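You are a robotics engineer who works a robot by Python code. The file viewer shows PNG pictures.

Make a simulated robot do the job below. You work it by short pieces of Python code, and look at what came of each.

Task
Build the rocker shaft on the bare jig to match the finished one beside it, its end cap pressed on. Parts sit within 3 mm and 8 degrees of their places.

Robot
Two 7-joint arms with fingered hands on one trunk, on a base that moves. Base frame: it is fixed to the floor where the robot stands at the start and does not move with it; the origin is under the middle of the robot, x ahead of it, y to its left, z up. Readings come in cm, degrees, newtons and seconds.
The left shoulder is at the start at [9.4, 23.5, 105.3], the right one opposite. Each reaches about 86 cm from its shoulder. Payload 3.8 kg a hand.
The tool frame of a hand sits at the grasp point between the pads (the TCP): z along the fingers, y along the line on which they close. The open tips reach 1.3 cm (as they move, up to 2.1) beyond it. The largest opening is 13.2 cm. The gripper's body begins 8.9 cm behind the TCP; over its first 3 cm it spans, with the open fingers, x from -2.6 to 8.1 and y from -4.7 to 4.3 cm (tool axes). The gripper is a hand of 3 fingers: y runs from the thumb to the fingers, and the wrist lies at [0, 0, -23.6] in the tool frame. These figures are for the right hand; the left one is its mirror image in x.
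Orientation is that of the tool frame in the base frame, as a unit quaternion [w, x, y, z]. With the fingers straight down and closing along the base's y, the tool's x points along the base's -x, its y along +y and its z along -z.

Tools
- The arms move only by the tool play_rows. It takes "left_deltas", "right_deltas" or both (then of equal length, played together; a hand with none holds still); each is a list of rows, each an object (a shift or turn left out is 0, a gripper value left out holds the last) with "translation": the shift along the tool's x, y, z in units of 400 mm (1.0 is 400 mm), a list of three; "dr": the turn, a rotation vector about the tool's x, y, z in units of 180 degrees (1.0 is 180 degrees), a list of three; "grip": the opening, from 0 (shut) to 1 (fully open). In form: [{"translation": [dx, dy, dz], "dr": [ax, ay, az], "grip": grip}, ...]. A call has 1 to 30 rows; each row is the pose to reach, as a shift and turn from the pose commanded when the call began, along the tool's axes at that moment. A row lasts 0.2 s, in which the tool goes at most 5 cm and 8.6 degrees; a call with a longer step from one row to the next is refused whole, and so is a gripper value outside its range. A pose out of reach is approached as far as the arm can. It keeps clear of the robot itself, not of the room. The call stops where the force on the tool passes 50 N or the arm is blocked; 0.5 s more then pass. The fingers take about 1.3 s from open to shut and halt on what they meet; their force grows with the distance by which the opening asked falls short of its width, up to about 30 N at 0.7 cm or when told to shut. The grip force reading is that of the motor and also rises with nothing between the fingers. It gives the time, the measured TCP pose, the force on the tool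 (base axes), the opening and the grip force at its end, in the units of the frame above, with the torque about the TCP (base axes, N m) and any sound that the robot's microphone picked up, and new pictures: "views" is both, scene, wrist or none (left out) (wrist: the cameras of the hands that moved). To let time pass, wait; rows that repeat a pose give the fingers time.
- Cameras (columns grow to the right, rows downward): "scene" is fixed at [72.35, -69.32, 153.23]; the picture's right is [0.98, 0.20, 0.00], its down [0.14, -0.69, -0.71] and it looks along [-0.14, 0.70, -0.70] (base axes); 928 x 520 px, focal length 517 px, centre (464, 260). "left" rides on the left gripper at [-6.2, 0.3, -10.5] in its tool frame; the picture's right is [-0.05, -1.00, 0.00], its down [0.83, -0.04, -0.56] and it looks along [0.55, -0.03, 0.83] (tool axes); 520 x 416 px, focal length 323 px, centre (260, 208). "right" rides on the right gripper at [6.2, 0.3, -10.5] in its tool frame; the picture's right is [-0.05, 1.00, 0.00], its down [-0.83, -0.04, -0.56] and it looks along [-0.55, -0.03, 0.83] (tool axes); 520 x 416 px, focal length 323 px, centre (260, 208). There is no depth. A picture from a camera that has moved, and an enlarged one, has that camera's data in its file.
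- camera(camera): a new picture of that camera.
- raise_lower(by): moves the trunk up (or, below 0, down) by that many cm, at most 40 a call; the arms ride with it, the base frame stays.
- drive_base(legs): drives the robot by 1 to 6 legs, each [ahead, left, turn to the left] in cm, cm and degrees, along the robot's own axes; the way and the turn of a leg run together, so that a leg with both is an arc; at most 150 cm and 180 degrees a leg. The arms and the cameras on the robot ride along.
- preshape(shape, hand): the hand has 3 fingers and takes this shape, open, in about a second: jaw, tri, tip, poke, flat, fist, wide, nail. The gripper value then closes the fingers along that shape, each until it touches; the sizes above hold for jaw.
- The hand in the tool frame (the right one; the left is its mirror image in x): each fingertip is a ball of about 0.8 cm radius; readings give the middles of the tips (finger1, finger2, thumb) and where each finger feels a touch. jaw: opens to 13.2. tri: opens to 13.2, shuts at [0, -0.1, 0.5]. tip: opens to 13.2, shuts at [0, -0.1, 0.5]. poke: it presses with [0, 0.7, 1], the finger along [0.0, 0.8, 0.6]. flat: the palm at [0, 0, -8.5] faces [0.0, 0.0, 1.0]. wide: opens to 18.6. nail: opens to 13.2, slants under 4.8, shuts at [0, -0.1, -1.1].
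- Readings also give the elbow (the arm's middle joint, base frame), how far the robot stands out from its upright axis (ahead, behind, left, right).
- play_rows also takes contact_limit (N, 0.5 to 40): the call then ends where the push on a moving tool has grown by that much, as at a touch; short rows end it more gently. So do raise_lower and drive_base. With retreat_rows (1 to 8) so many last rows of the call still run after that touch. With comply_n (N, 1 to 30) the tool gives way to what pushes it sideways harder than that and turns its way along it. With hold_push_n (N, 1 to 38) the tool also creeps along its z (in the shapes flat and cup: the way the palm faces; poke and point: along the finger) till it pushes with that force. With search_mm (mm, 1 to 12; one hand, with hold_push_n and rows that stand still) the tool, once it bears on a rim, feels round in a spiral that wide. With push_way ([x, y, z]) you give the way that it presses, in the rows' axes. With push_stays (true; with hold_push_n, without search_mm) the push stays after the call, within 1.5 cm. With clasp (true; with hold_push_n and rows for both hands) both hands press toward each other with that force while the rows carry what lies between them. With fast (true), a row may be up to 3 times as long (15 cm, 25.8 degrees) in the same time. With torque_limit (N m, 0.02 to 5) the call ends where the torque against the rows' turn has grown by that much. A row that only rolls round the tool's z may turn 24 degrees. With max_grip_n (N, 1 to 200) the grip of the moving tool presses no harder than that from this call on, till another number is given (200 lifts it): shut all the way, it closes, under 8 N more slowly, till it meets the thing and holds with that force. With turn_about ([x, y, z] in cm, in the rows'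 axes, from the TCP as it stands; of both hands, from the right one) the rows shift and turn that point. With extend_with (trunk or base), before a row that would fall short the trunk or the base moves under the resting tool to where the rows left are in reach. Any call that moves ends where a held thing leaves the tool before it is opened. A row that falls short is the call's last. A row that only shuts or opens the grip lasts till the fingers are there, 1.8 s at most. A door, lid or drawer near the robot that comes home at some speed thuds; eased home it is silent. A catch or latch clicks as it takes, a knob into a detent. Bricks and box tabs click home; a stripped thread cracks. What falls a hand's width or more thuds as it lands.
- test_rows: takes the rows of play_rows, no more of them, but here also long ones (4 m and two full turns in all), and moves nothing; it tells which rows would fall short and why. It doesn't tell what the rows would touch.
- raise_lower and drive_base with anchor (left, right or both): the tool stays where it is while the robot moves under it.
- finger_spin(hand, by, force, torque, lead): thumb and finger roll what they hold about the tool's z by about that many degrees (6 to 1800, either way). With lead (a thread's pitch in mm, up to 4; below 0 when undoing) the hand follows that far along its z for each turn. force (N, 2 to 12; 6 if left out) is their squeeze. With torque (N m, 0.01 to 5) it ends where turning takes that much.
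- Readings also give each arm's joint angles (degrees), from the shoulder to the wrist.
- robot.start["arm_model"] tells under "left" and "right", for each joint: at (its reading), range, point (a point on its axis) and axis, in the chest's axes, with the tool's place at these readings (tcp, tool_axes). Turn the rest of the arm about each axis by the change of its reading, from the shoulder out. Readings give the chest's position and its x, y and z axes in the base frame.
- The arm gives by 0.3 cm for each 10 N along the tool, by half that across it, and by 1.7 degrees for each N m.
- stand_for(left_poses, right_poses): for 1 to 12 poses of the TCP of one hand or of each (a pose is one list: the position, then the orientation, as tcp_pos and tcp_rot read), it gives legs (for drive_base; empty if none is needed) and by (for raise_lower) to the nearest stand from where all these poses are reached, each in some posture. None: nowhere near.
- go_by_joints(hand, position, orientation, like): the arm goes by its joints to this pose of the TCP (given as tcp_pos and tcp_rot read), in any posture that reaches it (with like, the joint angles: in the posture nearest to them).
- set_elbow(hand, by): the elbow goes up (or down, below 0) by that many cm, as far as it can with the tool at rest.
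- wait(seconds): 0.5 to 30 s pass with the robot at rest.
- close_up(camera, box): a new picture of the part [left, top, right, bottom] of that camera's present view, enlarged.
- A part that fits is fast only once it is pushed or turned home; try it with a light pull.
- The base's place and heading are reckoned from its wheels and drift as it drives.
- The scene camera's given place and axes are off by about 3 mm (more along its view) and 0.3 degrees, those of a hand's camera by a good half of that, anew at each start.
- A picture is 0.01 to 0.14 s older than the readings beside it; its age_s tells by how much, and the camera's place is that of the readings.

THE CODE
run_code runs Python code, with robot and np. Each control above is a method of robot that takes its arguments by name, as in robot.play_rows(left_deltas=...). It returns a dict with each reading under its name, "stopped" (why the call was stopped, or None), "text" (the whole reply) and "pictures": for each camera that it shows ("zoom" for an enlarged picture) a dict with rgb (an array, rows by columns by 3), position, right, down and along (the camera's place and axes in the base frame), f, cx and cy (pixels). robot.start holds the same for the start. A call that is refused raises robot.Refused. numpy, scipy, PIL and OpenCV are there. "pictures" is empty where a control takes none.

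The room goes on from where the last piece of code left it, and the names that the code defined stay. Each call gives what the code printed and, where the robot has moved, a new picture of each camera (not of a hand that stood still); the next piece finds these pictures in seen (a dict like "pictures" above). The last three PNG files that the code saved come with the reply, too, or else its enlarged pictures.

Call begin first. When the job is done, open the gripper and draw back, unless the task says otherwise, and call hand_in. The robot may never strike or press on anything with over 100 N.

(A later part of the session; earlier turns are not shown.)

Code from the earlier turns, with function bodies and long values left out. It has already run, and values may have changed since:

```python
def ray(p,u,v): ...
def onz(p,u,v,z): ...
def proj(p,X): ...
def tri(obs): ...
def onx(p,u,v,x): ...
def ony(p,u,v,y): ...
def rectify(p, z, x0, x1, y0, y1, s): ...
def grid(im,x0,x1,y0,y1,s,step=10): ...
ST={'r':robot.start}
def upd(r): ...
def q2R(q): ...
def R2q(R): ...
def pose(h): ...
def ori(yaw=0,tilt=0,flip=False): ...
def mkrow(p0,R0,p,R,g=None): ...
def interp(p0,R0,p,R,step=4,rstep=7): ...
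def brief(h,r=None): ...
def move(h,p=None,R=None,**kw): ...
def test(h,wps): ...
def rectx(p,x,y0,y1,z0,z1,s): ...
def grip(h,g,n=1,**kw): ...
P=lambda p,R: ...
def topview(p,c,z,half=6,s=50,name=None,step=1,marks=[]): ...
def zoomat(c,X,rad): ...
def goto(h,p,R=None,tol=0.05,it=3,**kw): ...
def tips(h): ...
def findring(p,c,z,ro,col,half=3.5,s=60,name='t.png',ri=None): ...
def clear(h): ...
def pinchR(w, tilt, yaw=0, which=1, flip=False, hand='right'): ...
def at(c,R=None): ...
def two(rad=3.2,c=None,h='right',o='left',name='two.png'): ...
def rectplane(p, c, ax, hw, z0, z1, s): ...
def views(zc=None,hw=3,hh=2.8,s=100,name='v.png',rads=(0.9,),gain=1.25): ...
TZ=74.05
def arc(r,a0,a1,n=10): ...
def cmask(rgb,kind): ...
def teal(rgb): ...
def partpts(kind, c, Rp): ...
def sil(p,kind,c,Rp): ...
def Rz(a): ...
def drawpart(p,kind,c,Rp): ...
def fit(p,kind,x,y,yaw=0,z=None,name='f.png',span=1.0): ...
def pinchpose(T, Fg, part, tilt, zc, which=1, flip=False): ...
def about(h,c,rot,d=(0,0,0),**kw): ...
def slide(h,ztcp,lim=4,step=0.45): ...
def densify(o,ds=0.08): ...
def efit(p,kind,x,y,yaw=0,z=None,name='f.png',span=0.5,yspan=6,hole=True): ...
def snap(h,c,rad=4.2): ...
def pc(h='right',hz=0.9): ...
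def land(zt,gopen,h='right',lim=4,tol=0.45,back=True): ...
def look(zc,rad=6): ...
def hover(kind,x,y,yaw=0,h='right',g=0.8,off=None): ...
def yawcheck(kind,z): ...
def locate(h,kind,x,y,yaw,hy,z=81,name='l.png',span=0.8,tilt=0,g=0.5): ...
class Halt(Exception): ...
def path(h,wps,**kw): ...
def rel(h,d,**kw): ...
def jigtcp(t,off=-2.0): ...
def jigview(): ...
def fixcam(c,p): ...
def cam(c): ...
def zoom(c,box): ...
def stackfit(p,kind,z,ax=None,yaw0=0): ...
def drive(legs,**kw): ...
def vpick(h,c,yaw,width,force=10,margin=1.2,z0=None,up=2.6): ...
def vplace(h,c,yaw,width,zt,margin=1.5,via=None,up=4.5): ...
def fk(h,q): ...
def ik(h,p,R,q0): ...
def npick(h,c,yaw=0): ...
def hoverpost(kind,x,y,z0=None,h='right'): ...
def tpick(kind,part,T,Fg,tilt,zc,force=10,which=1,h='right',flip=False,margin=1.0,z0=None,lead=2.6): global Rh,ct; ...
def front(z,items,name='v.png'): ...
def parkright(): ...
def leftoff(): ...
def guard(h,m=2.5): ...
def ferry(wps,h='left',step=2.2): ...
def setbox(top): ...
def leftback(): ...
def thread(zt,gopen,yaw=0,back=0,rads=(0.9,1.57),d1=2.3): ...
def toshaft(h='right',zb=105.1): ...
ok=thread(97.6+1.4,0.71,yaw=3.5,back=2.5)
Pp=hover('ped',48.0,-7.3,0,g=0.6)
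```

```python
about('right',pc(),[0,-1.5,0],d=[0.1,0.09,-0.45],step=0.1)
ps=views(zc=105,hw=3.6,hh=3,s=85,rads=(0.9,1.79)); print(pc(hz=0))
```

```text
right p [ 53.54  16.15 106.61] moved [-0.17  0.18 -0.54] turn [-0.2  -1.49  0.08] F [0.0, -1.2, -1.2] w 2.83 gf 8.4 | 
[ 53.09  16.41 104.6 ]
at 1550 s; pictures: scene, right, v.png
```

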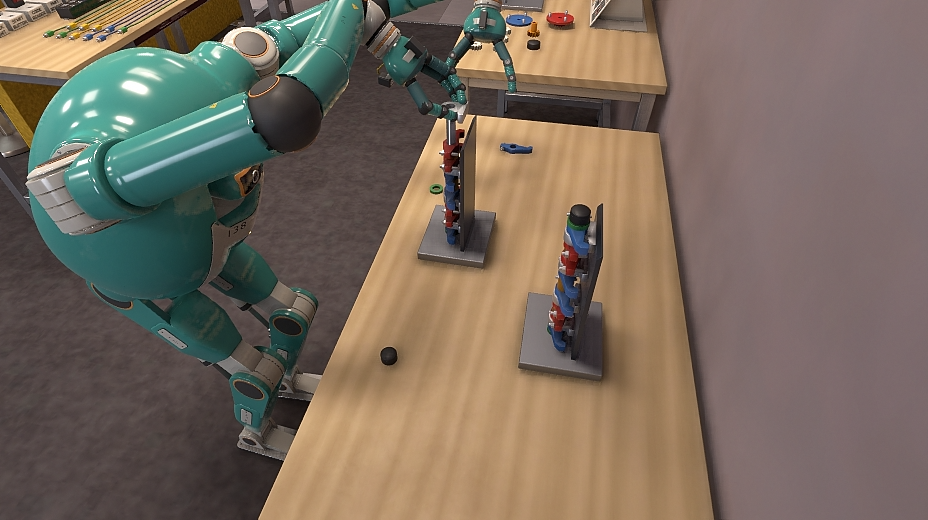

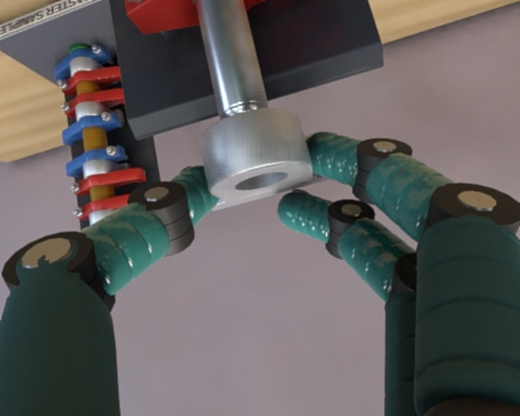

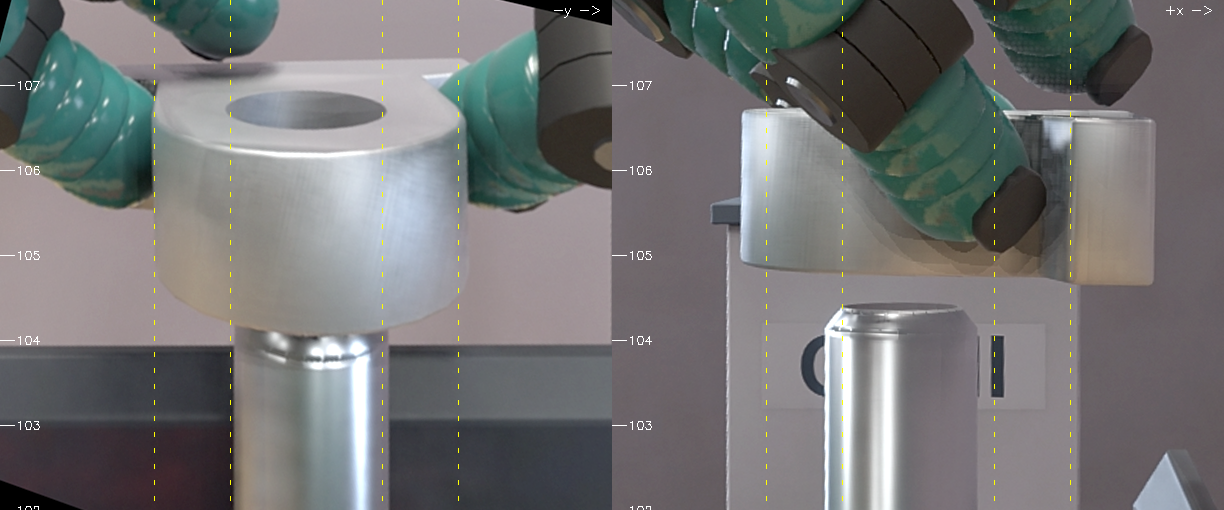

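```python
rel('right',[0.08,0,0],step=0.1)
ok=thread(99.0+2.0,0.355,rads=(0.9,1.79),d1=2.0); print(ok)
if ok: front(99,[('red',97.7),('red',94.5)])
else: look(pc()[2])
```

```text
right p [ 53.78  16.18 106.66] moved [0.24 0.03 0.05] turn [-0.05 -0.01  0.1 ] F [0.9, 0.1, -1.2] w 2.83 gf 8.9 | 
right p [ 53.83  16.19 104.72] moved [ 0.05  0.01 -1.94] turn [0. 0. 0.] F [-0.8, -0.5, -0.9] w 2.83 gf 9.0 | 
right p [ 53.75  16.12 102.  ] moved [-0.08 -0.07 -2.72] turn [0. 0. 0.] F [-1.0, -0.9, 0.0] w 2.85 gf 9.1 | 
[[0.99, 1.89, 0.49], None, [0.25, -1.68, 0.42]]
right p [ 53.8   16.29 100.88] moved [ 0.05  0.17 -1.12] turn [ 0.05  0.01 -0.1 ] F [-0.6, 0.0, 0.2] w 2.86 gf 9.2 | stopped in row 13 (right hand): the force on the tool changed by as mu
[[ 53.73  18.89 100.14]
 [ 55.04  17.48 101.82]
 [ 53.67  14.09 100.14]] [[1.02, 1.86, 0.57], [-0.68, 1.24, 1.2], [0.26, -1.57, 0.4]]
[None, [-1.59, 2.98, 1.39], None]
right p [ 52.35  16.27 102.19] moved [-1.27  0.1   1.32] turn [-0.04  0.27 -0.13] F [0.2, 0.0, 0.6] w 4.7 gf 0.1 | 
right p [ 46.31  16.31 106.43] moved [-6.04  0.04  4.24] turn [ 0.25 -0.15  0.24] F [-0.2, 0.2, 0.3] w 4.7 gf 0.0 | 
True
red bottom [53.13 16.29 97.73] yaw 0.1
red bottom [53.12 16.26 94.69] yaw 2.6
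at 1566 s; pictures: scene, right, v0.png, v.png
```

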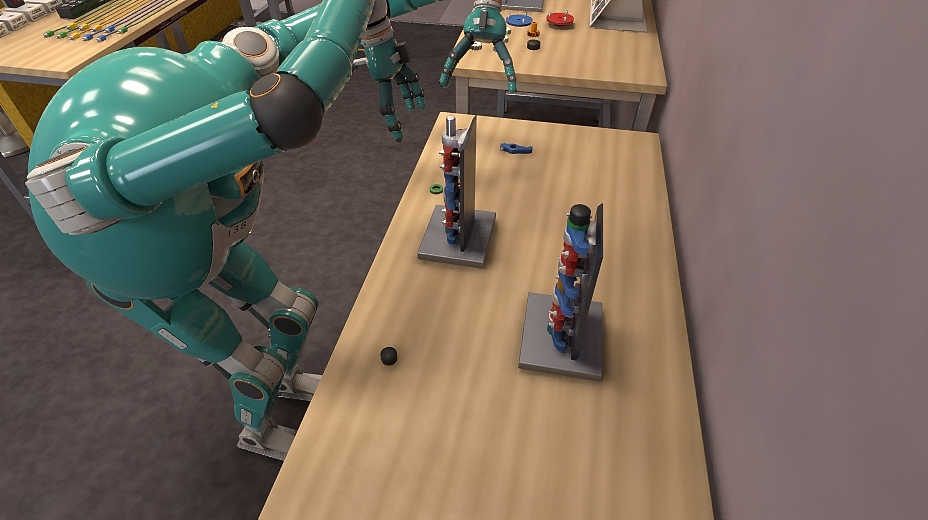

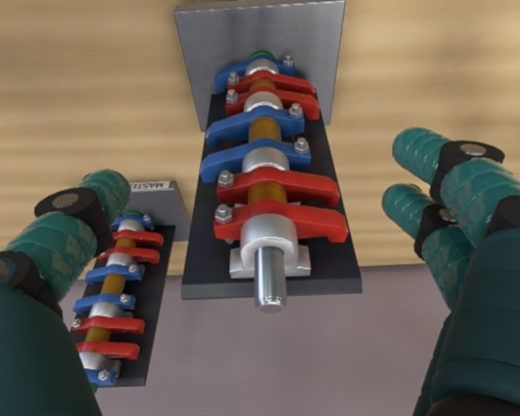

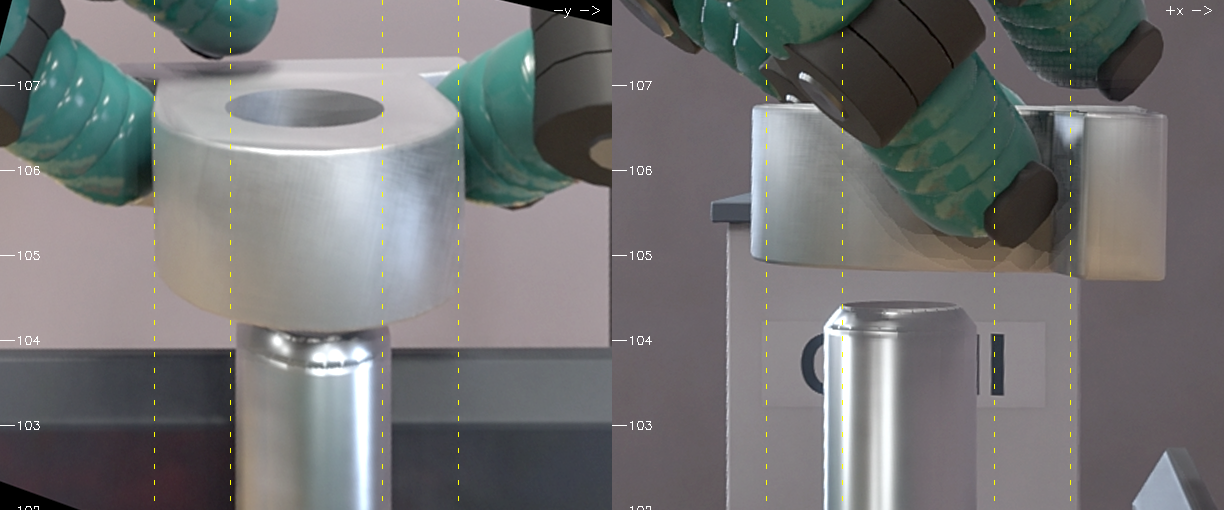

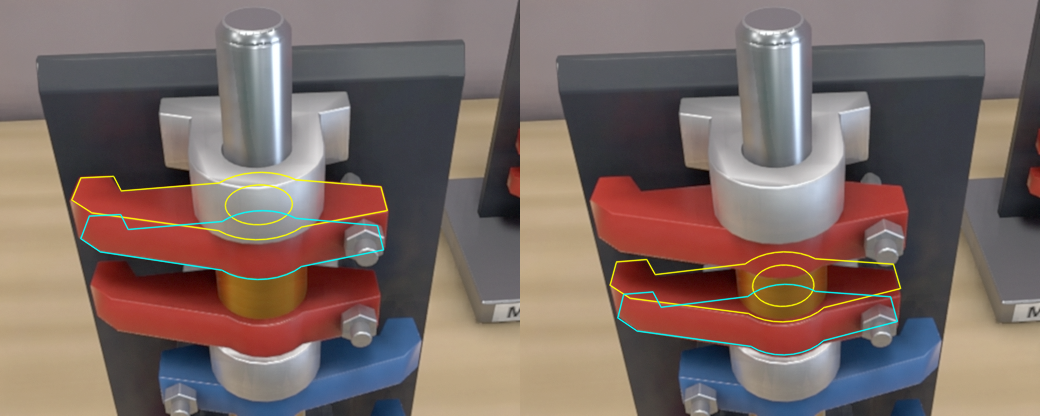

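```python
setbox(100.9)
path('right',[([43,4,98],ori(0,12))],step=3.5,quiet=True); parkright()
path('left',[([50,41,96],ori(90,-10)),([47,38,86],ori(90,0))],quiet=True,grip=0.45); guard('left')
W=locate('left','green',44.8,33,0,90,g=0.5,span=1.2,z=80); print(W); brief('left')
```

```text
clear {'master': (42.9, 'fore'), 'shaft': (16.6, 'hand'), 'plate': (13.0, 'hand'), 'stack': (12.2, 'hand')}
  clear {'master': (41.3, 'fore'), 'shaft': (13.6, 'fore'), 'plate': (11.3, 'fore'), 'stack': (9.6, 'fore')}
efit green [44.71 32.72  0.52] score 0.97
[44.71 32.72  0.52]
left p [44.6  34.35 80.08] z [ 0.  0. -1.] y [-1.  0.  0.] F [-0.1, 0.4, 0.2] w 6.47 gf 0.0 J [75.7, 88.9, -53.0, 116.9, -91.1, 82.2, 48.3] el [22.72, 54.4, 107.72] stop None
at 1574 s; pictures: scene, right, left, l.png
```

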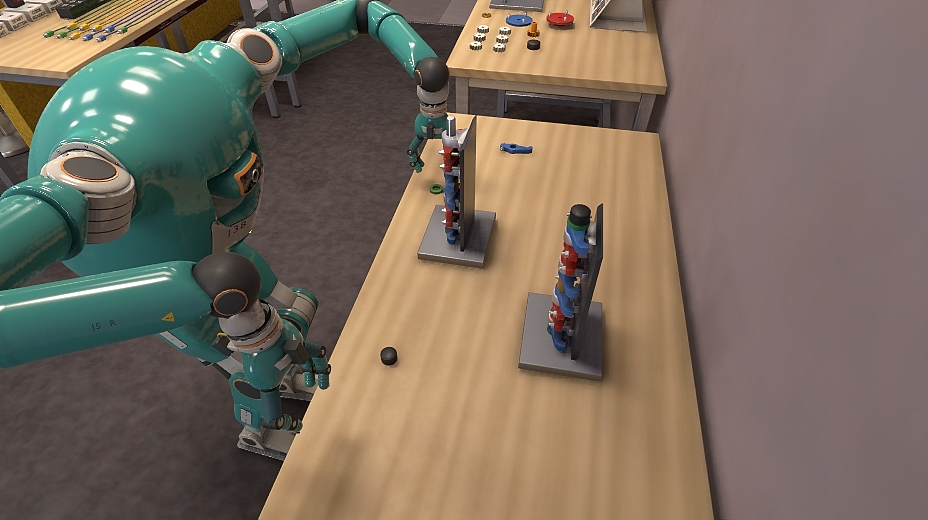

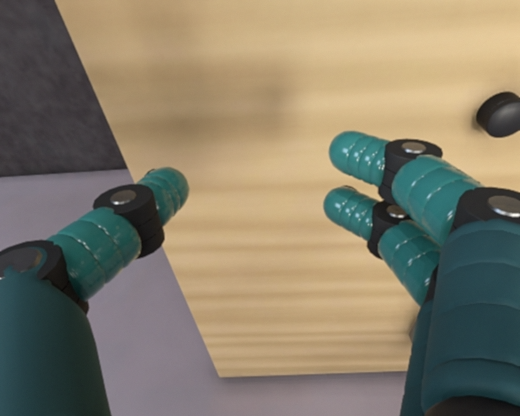

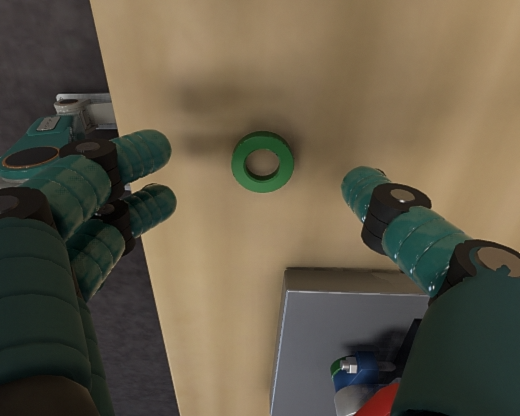

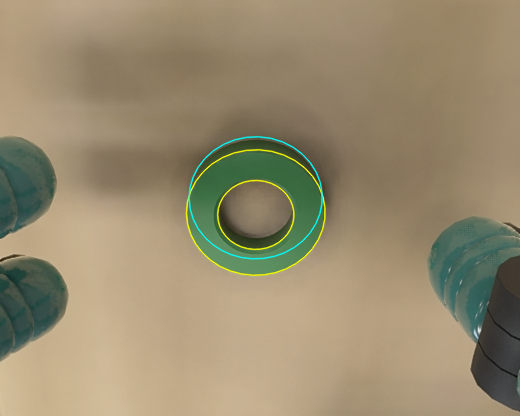

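```python
r=upd(robot.preshape(shape='nail',hand='left')); grip('left',0.345); print(tips('left'))
pzw=npick('left',W[:2],yaw=90); print(pzw); brief('left')
Pz=zoomat('left',pose('left')[0]+[0,0,0.7],4)
```

```text
[[41.57 35.57 81.28]
 [41.56 33.18 81.22]
 [47.77 34.36 81.22]]
left p [44.91 32.66 74.99] z [ 0.  0. -1.] y [-1.  0.  0.] F [0.3, -0.3, 0.3] w 4.41 gf 0.0 J [74.0, 83.6, -57.5, 115.7, -97.4, 78.5, 51.4] el [24.55, 53.69, 105.02] stop None
left p [44.79 32.7  73.69] moved [-0.12  0.04 -1.3 ] turn [0.16 0.   0.  ] F [0.0, -0.4, 0.2] w 4.39 gf 0.2 | stopped in row 11 (left hand): the force on the tool changed by as muc
2.7 5.8 [[-1.02, 1.65, -0.48], [1.0, 1.48, -0.62], [0.06, -1.77, -0.95]]
left p [44.78 32.79 77.36] moved [0.04 0.16 2.94] turn [-0.16  0.    0.  ] F [-0.5, -0.2, -0.6] w 2.57 gf 6.1 | 
[[-0.63, 1.56, -0.72], [0.82, 1.52, -0.75], [0.08, -1.69, -1.09]]
[44.63 32.75 73.66]
left p [44.78 32.79 77.36] z [ 0.  0. -1.] y [-1.  0.  0.] F [-0.5, -0.2, -0.6] w 2.57 gf 6.1 J [75.4, 85.2, -55.5, 116.8, -94.7, 80.9, 51.3] el [23.81, 53.8, 106.11] stop None
at 1586 s; pictures: scene, left, 1746_zoom.png
```

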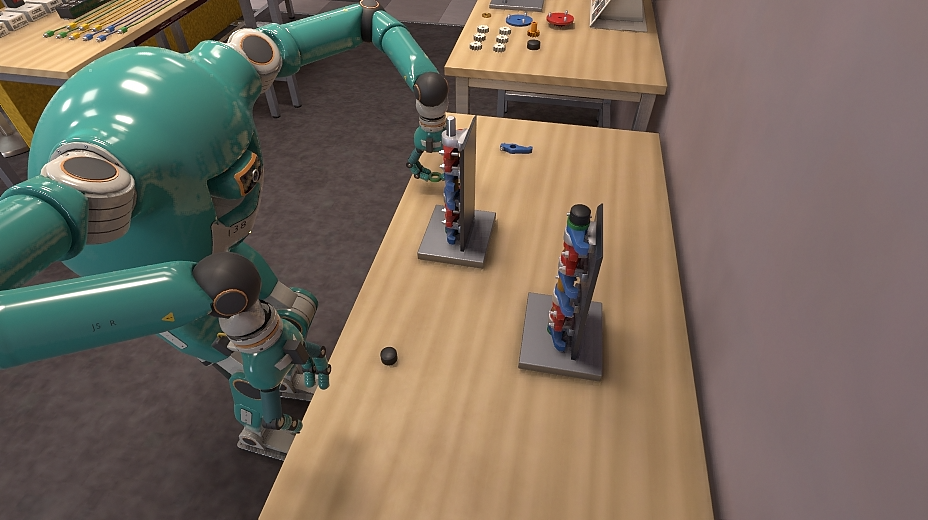

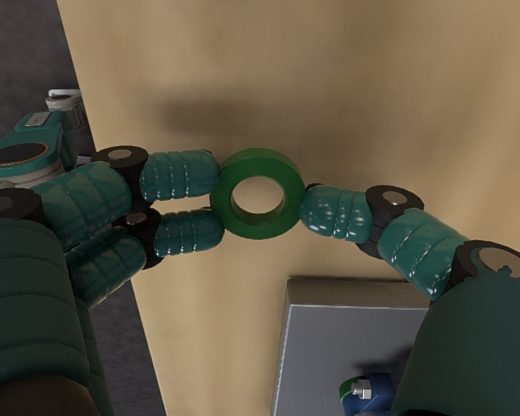

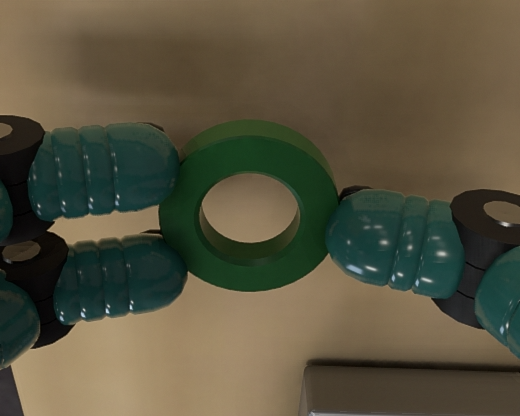

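```python
ferry([([41,29,79],90),([40.5,16,79],90),([41.5,4,79],90),([48,-6,78],90)])
move('left',[48,-6,74.6],ori(90,0),step=1.0)
for i in range(3):
    r=rel('left',[0,0,73.25-pose('left')[0][2]],step=0.12,contact_limit=3.5)
    if pose('left')[0][2]<73.9: break
else: raise Halt('not down')
grip('left',0.345); rel('left',[0,0,6],step=0.9,quiet=True); guard('left')
r=upd(robot.preshape(shape='jaw',hand='left')); grip('left',0.5)
Pz=zoomat('left',[48,-6,74.5],5); WP=efit(Pz,'green',48,-6,0,name='l.png',span=0.8,yspan=0)
```

```text
clear {'master': (40.1, 'fore'), 'shaft': (11.0, 'fore'), 'plate': (11.2, 'fore'), 'stack': (7.8, 'fore')}
  clear {'master': (33.4, 'fore'), 'shaft': (6.6, 'fore'), 'plate': (10.5, 'fore'), 'stack': (5.9, 'fore')}
  clear {'master': (28.9, 'fore'), 'shaft': (6.6, 'fore'), 'plate': (9.9, 'fore'), 'stack': (5.4, 'fore')}
  clear {'master': (21.9, 'fore'), 'shaft': (4.4, 'fore'), 'plate': (6.7, 'fore'), 'stack': (2.5, 'fore')}
left p [47.89 -6.02 74.41] z [ 0.  0. -1.] y [-1.  0. -0.] F [0.2, 0.1, -0.3] w 2.49 gf 5.6 J [99.5, 20.9, -68.9, 81.2, -107.4, 91.2, 79.8] el [39.69, 22.57, 98.29] stop None
left p [47.79 -6.1  73.72] moved [-0.1  -0.08 -0.69] turn [0. 0. 0.] F [0.4, -1.2, 1.4] w 2.5 gf 6.0 | stopped in row 9 (left hand): the force on the tool changed by as much
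  clear {'master': (22.4, 'fore'), 'shaft': (4.6, 'fore'), 'plate': (7.0, 'fore'), 'stack': (2.8, 'fore')}
efit green [47.72 -6.07  0.2 ] score 1.04
at 1602 s; pictures: scene, left, l.png
```

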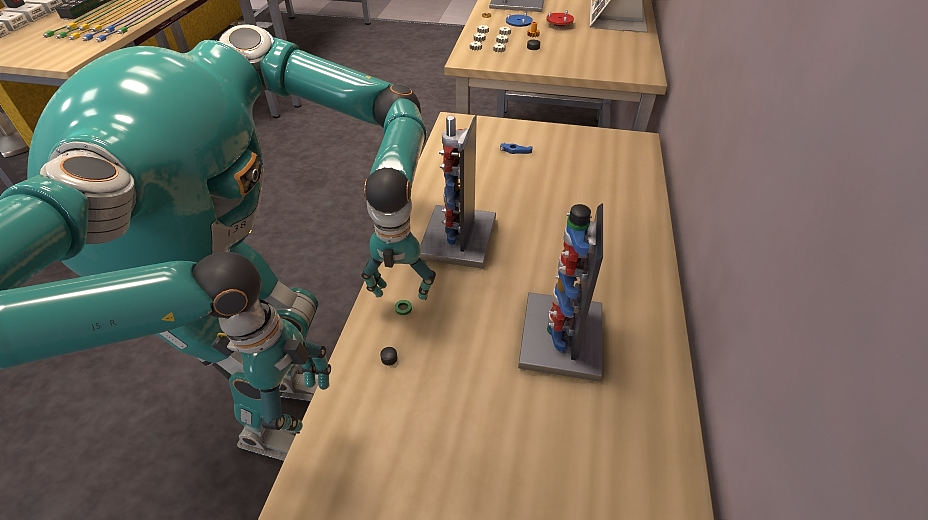

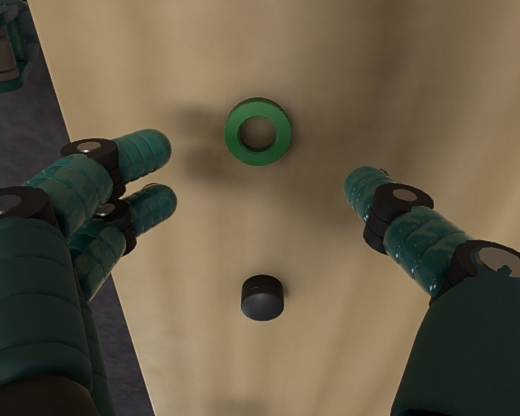

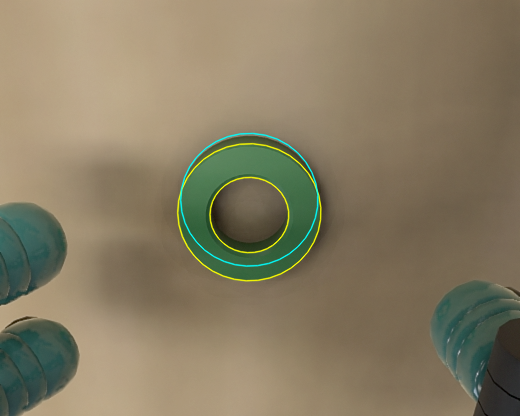

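```python
ferry([([41.5,4,81],90),([40.5,16,82],90),([41.5,30,83],90),([52,44,83],130)],step=3.5)
B4=locate('left','blue',61,54.3,90,175); print(B4); brief('left')
```

```text
clear {'master': (29.1, 'fore'), 'shaft': (6.4, 'fore'), 'plate': (10.0, 'fore'), 'stack': (5.7, 'fore')}
  clear {'master': (33.2, 'fore'), 'shaft': (6.5, 'fore'), 'plate': (10.6, 'hand'), 'stack': (5.9, 'hand')}
  clear {'master': (40.8, 'fore'), 'shaft': (12.0, 'fore'), 'plate': (11.9, 'hand'), 'stack': (8.5, 'hand')}
  clear {'master': (44.7, 'fore'), 'shaft': (21.4, 'fore'), 'plate': (16.5, 'hand'), 'stack': (17.3, 'hand')}
  clear {'master': (52.3, 'fore'), 'shaft': (30.5, 'fore'), 'plate': (26.0, 'fore'), 'stack': (26.4, 'fore')}
fit blue [61.04 54.51 84.07] cover 0.93
efit blue [60.95 54.5  84.19] score 1.14
[60.95 54.5  84.19]
left p [59.46 54.6  80.77] z [ 0. -0. -1.] y [-0.09 -1.    0.  ] F [0.2, -0.1, -0.2] w 6.62 gf 0.1 J [86.8, 73.5, -53.4, 49.6, -94.1, 89.5, 80.7] el [30.19, 49.6, 104.94] stop None
at 1610 s; pictures: scene, left, l.png
```

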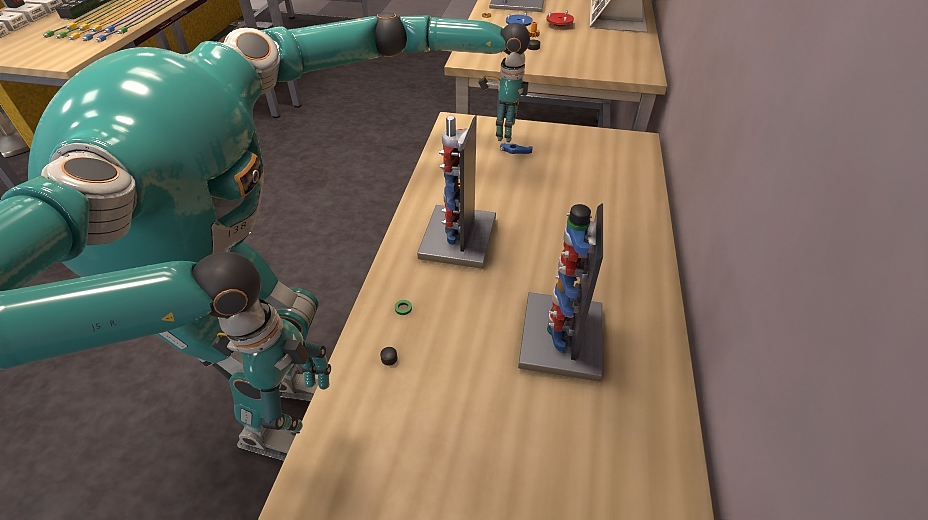

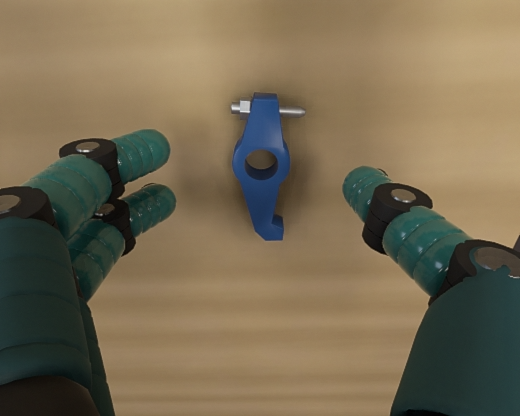

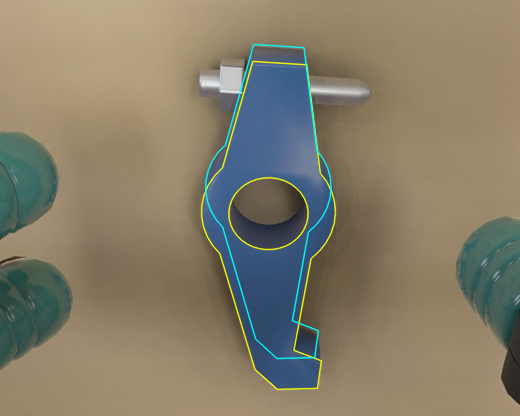

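```python
pz=vpick('left',B4[:2],90+B4[2],3.0,force=10)
ferry([([52,45,80],130),([44,36,80],95),([41,29,80],90),([40.5,16,80],90),([41.5,4,80],90),([46,-5.5,80],90)]); brief('left')
Pz=zoomat('left',pose('left')[0]-[0,0,0.5],5)
```

```text
left p [60.87 54.5  76.61] z [ 0. -0. -1.] y [-0.11 -0.99  0.  ] F [-0.1, -0.2, -0.3] w 4.09 gf 0.0 J [86.6, 67.4, -54.6, 40.2, -95.5, 85.5, 75.6] el [31.94, 47.4, 103.16] stop None
left p [60.98 54.52 75.58] moved [ 0.11  0.02 -1.03] turn [0. 0. 0.] F [0.2, -0.8, 0.1] w 4.15 gf 0.1 | stopped in row 14 (left hand): the force on the tool changed by as muc
w 2.32 gf 8.1 [[-0.95, 1.34, 0.47], [1.05, 1.75, 0.61], [0.26, -1.45, 0.43]]
lifted w 2.32 [[-0.93, 1.15, 0.48], [1.0, 1.6, 0.54], [0.22, -1.38, 0.43]]
  clear {'master': (46.1, 'fore'), 'shaft': (22.8, 'fore'), 'plate': (17.8, 'fore'), 'stack': (18.6, 'fore')}
  clear {'master': (42.9, 'fore'), 'shaft': (15.3, 'fore'), 'plate': (12.9, 'fore'), 'stack': (11.2, 'fore')}
  clear {'master': (40.1, 'fore'), 'shaft': (11.1, 'fore'), 'plate': (11.3, 'fore'), 'stack': (7.9, 'fore')}
  clear {'master': (33.4, 'fore'), 'shaft': (6.7, 'fore'), 'plate': (10.7, 'fore'), 'stack': (6.2, 'fore')}
  clear {'master': (29.1, 'fore'), 'shaft': (6.5, 'fore'), 'plate': (10.0, 'fore'), 'stack': (5.6, 'fore')}
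  clear {'master': (24.2, 'fore'), 'shaft': (5.1, 'fore'), 'plate': (7.8, 'fore'), 'stack': (3.5, 'fore')}
left p [45.98 -5.42 79.88] z [-0.  0. -1.] y [-1. -0.  0.] F [-1.2, -0.4, -1.1] w 2.14 gf 10.4 J [102.3, 23.4, -64.3, 89.0, -103.9, 98.1, 84.6] el [40.2, 23.52, 100.1] stop None
at 1631 s; pictures: scene, left, 1787_zoom.png
```

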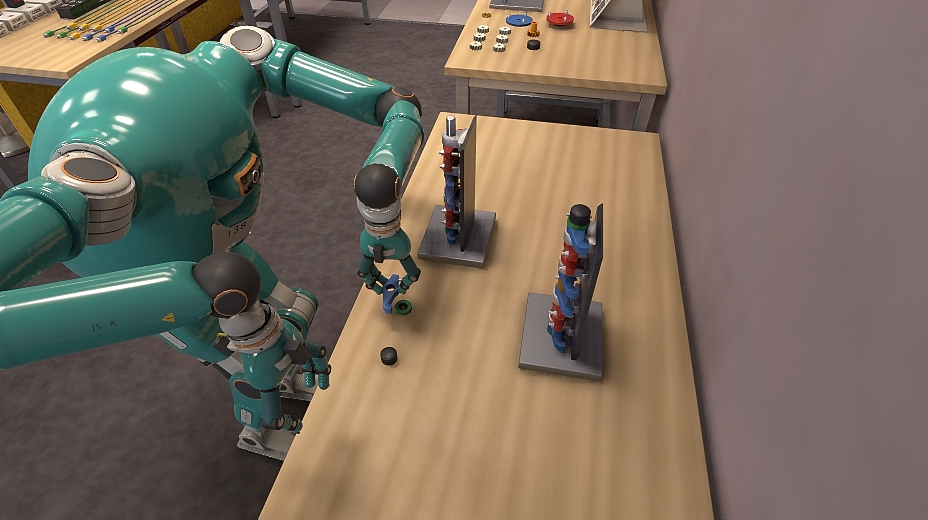

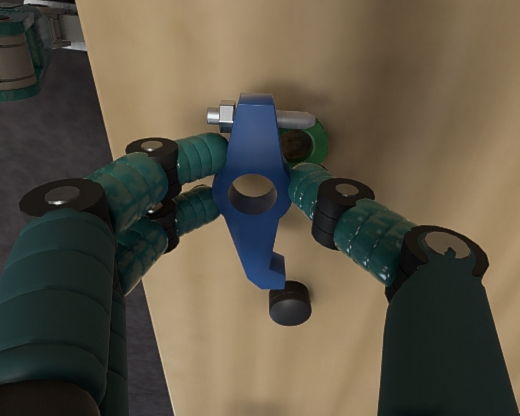

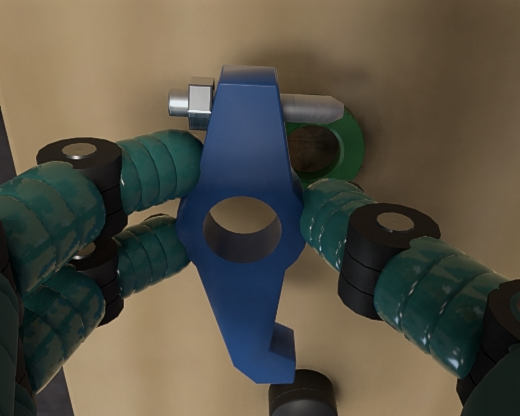

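```python
print(ST['r'].get('left_touch'))
p,_=pose('left'); zb=p[2]-(pz[2]-TZ)
v=fit(Pz,'blue',p[0],p[1],0,z=zb,name=None); v=efit(Pz,'blue',*v,z=zb,name='a.png',span=0.2,yspan=3); print(v, v[:2]-p[:2])
Wn=efit(Pz,'green',WP[0],WP[1],0,name=None,span=0.5,yspan=0); print(Wn)
```

```text
[[-1.04, 1.18, 0.48], [1.0, 1.62, 0.42], [0.2, -1.39, 0.49]]
fit blue [45.58 -5.89  0.39] cover 0.85
efit blue [45.58 -5.79  0.26] score 1.07
[45.58 -5.79  0.26] [-0.4  -0.37]
efit green [47.68 -5.84  2.83] score 0.56
[47.68 -5.84  2.83]
at 1631 s; pictures: a.png
```

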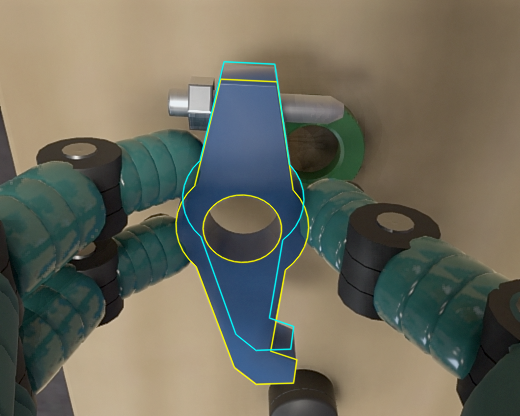

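```python
vplace('left',[48.05,-5.45],90,3.0,pz[2]+0.8,margin=1.3); clear('left')
ferry([([44,-4,82],90)],step=3)
leftback()
path('right',[([44,-20,88],ori(0,10))],step=4,quiet=True)
Bl=hoverpost('blue',48.1,-5.9,z0=TZ+0.85); print(Bl); brief('right')
```

```text
left p [48.11 -5.32 77.18] z [-0.  0. -1.] y [-1. -0. -0.] F [-0.1, -0.1, -0.3] w 2.14 gf 10.7 J [101.0, 22.5, -65.9, 83.4, -105.9, 94.8, 79.9] el [40.23, 23.24, 99.47] stop None
left p [48.11 -5.34 76.36] moved [ 0.   -0.02 -0.82] turn [-0.08  0.08 -0.08] F [0.3, 0.3, 1.0] w 2.14 gf 10.4 | stopped in row 12 (left hand): the force on the tool changed by as muc
  clear {'master': (22.1, 'fore'), 'shaft': (4.2, 'fore'), 'plate': (6.6, 'fore'), 'stack': (2.5, 'fore')}
  clear {'master': (26.4, 'fore'), 'shaft': (5.3, 'fore'), 'plate': (8.7, 'fore'), 'stack': (4.4, 'fore')}
  clear {'master': (29.4, 'fore'), 'shaft': (6.4, 'fore'), 'plate': (10.3, 'hand'), 'stack': (6.3, 'hand')}
  clear {'master': (40.5, 'fore'), 'shaft': (11.7, 'hand'), 'plate': (11.4, 'hand'), 'stack': (8.1, 'hand')}
left p [ 53.92  36.04 102.06] z [-0.01 -0.61 -0.79] y [-1.   -0.    0.01] F [-0.1, -0.8, 0.8] w 13.07 gf 0.0 J [90.9, 85.1, -39.5, 71.8, -53.9, 100.2, 20.5] el [26.16, 52.27, 110.7] stop None
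  clear {'master': (43.2, 'hand'), 'shaft': (20.8, 'hand'), 'plate': (16.4, 'hand'), 'stack': (17.8, 'hand')}
fit blue [48.   -6.05 -0.54] cover 0.94
efit blue [47.98 -6.04 -0.22] score 0.88
[47.98 -6.04 -0.22]
right p [45.88 -6.86 81.25] z [ 0.18 -0.   -0.98] y [-0.  1. -0.] F [-1.3, 0.1, -0.1] w 10.19 gf 0.0 J [103.0, 54.5, -73.0, 119.2, 75.9, -87.0, -2.2] el [37.39, -36.59, 105.88] stop None
at 1647 s; pictures: scene, right, left, a.png
```

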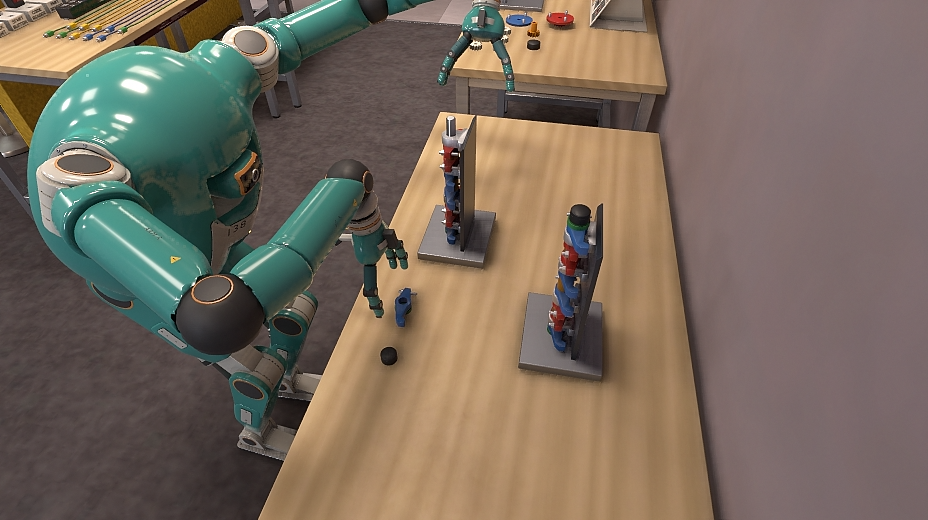

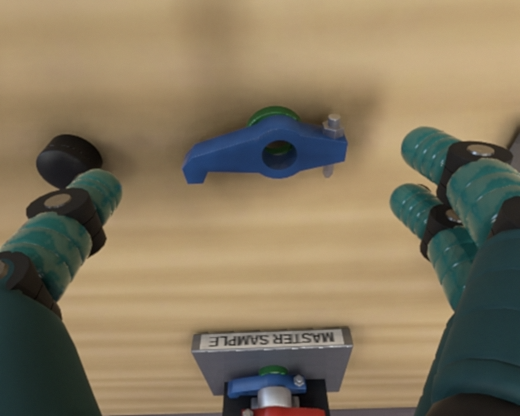

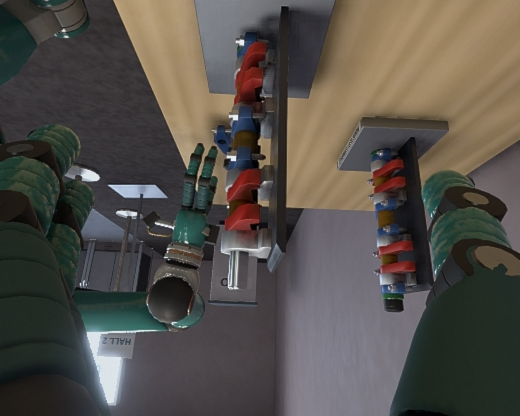

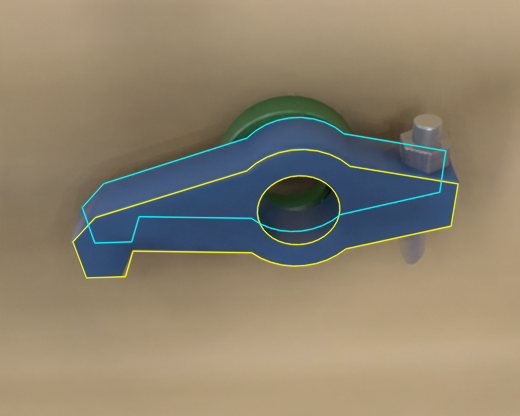

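```python
tpick('blue',Bl,(0.98,-6.05),(-0.1,4.3),50,0.65,force=11,lead=2.2,z0=TZ+0.85)
```

```text
right p [48.38 -7.05 77.55] z [ 0.76  0.08 -0.64] y [-0.03  1.    0.09] F [0.1, -0.5, -1.5] w 9.54 gf 0.0 J [92.3, 53.4, -89.7, 135.4, 13.2, -90.7, 21.6] el [36.18, -37.57, 99.96] stop None
right p [48.68 -7.05 76.5 ] moved [ 0.3   0.   -1.05] turn [ 0.06 -0.01  0.15] F [0.4, 0.8, 0.1] w 9.54 gf 0.1 | 
[[ 48.02  -1.37  75.77]
 [ 49.71  -1.47  77.63]
 [ 49.15 -12.67  75.77]] None
w 7.32 gf 11.3 [[1.04, 4.53, 0.52], None, [0.17, -4.04, 0.38]]
[[ 48.13  -1.86  75.67]
 [ 49.68  -3.6   77.39]
 [ 49.16 -11.78  75.82]]
right p [48.6  -6.98 77.23] moved [-0.08  0.08  0.76] turn [0. 0. 0.] F [-0.2, 0.6, -1.2] w 7.32 gf 11.1 | 
[[1.16, 4.55, 0.54], None, [0.08, -4.04, 0.47]]
[[1.14, 4.59, 0.43], None, [0.06, -4.07, 0.43]]
at 1659 s; pictures: scene, right, pk.png
```

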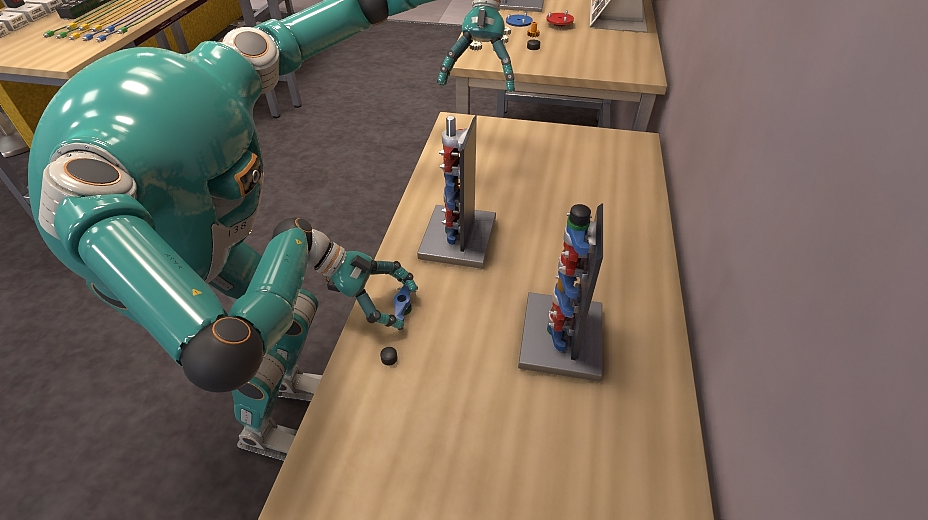

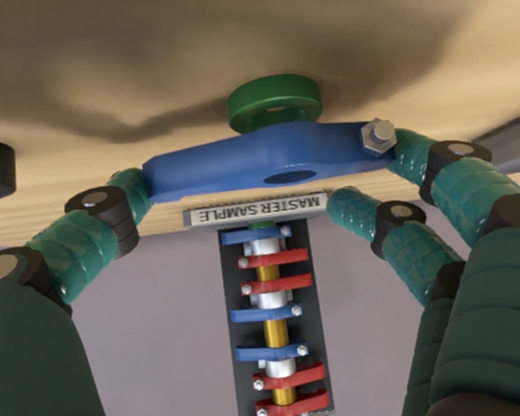

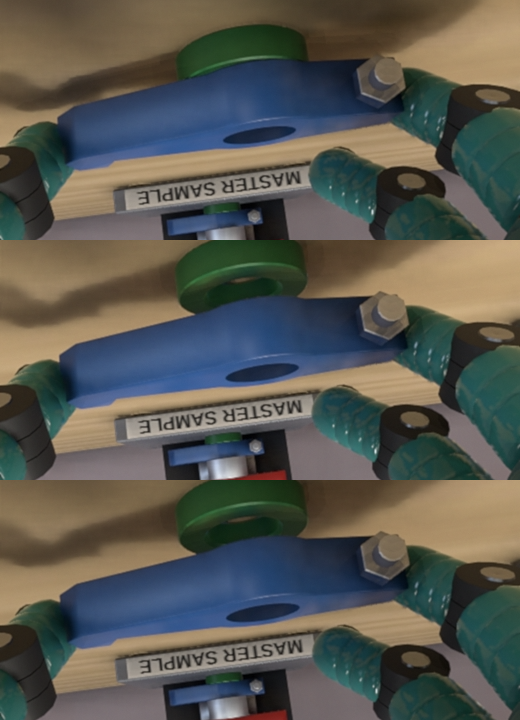

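```python
toshaft()
about('right',pc(),[0,1.3,0],d=[0.08,0.07,-0.1],step=0.1)
ps=views(zc=105,hw=3.6,hh=3,s=85,rads=(0.9,1.57)); print(pc(hz=0))
```

```text
right p [ 53.82  15.12 106.78] z [ 0.76  0.09 -0.65] y [-0.04  0.99  0.09] F [-0.1, 0.2, -0.9] w 7.32 gf 10.8 J [132.1, 25.1, -68.8, 96.0, 56.8, -97.1, 5.7] el [39.23, -16.64, 118.36] stop None
[[1.17, 4.6, 0.56], None, [0.04, -4.04, 0.39]]
right p [ 53.84  15.31 106.66] moved [ 0.02  0.19 -0.12] turn [-0.28  1.02  0.05] F [0.0, 0.1, -0.9] w 7.32 gf 11.0 | 
[ 53.09  16.41 105.1 ]
at 1671 s; pictures: scene, right, v.png
```

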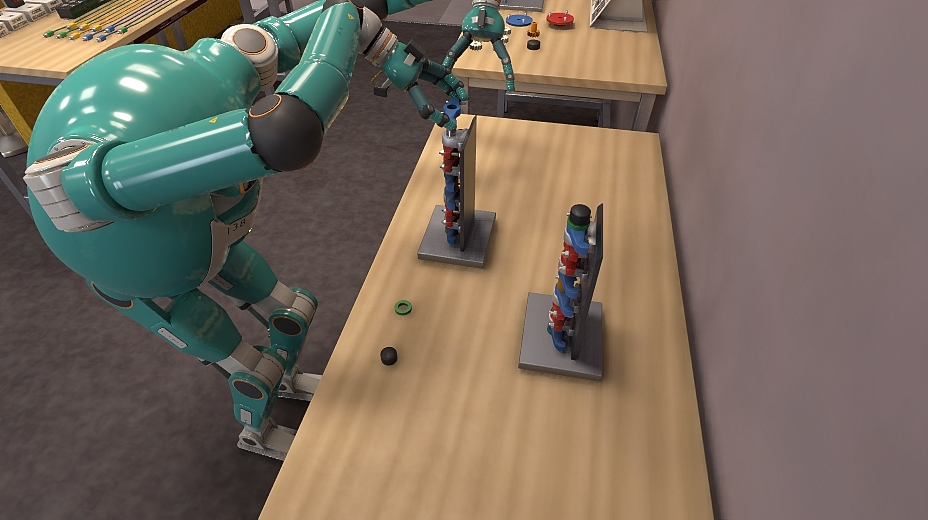

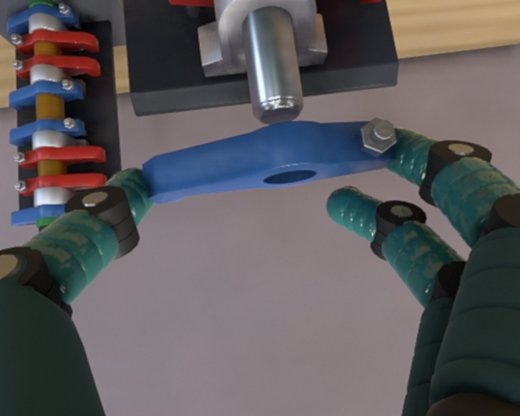

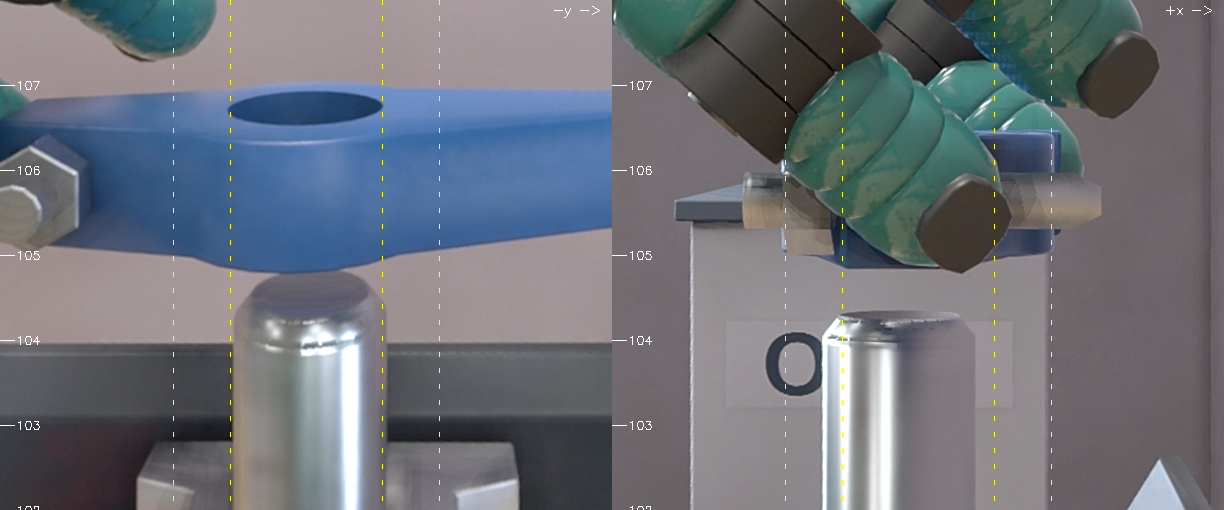

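```python
rel('right',[-0.2,-0.03,-0.1],step=0.1)
ps=views(zc=105,hw=3.6,hh=3,s=85,rads=(0.9,1.57)); print(pc(hz=0))
```

```text
right p [ 53.78  15.19 106.49] moved [-0.06 -0.12 -0.17] turn [ 0.05  0.01 -0.1 ] F [-0.4, -0.5, -0.8] w 7.32 gf 11.1 | 
[ 53.03  16.29 104.93]
at 1671 s; pictures: scene, v.png
```

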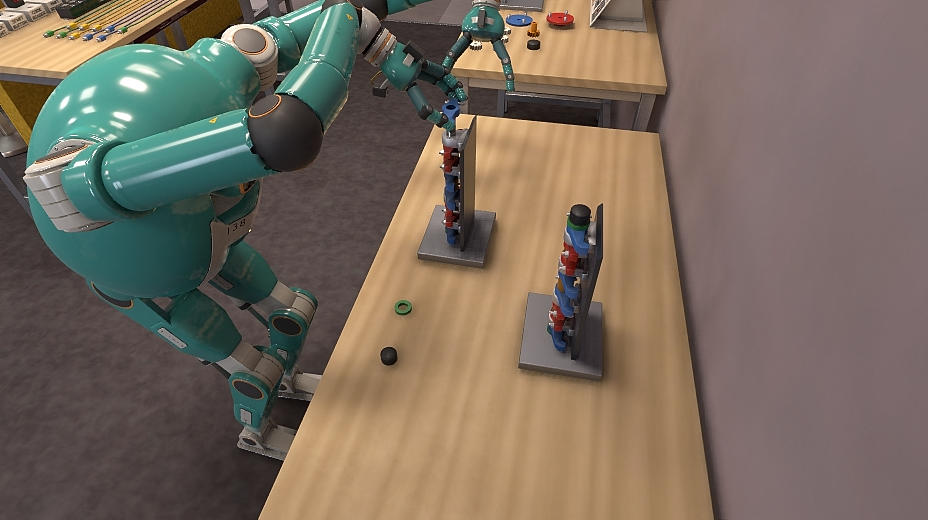

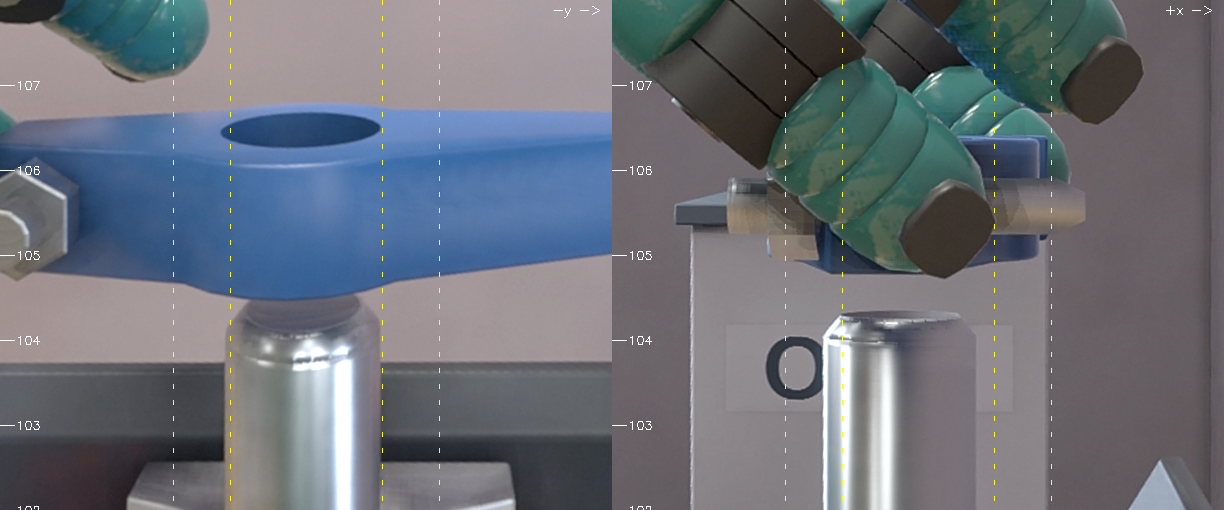

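```python
ok=thread(102.35,0.72,yaw=0,back=0,d1=2.1); print(ok)
if ok: front(101,[('blue',100.9),('red',97.7)])
else: look(pc()[2])
```

```text
right p [ 53.68  15.17 104.37] moved [-0.1  -0.02 -2.12] turn [0.1  0.1  0.05] F [1.0, 0.5, 0.8] w 7.32 gf 10.2 | 
right p [ 53.72  15.2  103.32] moved [ 0.04  0.03 -1.05] turn [-0.05 -0.01  0.1 ] F [0.7, 0.3, 0.0] w 7.32 gf 10.9 | 
[[1.08, 4.63, 0.45], None, [0.02, -4.1, 0.4]]
right p [ 53.62  15.31 102.42] moved [-0.1   0.11 -0.9 ] turn [ 0.   -0.1  -0.01] F [-0.1, 0.3, 0.3] w 7.31 gf 10.8 | stopped in row 12 (right hand): the force on the tool changed by as mu
[[ 52.95  20.54 101.63]
 [ 54.59  18.79 103.31]
 [ 54.08  10.74 101.75]] [[1.11, 4.57, 0.47], None, [0.1, -4.13, 0.41]]
None
right p [ 52.1   15.26 103.83] moved [-1.53 -0.06  1.45] turn [0.1  0.   0.05] F [0.3, 0.5, -0.9] w 9.54 gf 0.0 | 
right p [ 45.99  15.14 107.94] moved [-6.11 -0.12  4.11] turn [0. 0. 0.] F [0.8, -0.4, 0.1] w 9.54 gf 0.0 | 
True
blue bottom [ 53.12  16.37 100.99] yaw 0.5
red bottom [53.12 16.36 97.61] yaw 0.4
at 1685 s; pictures: scene, right, v0.png, v.png
```

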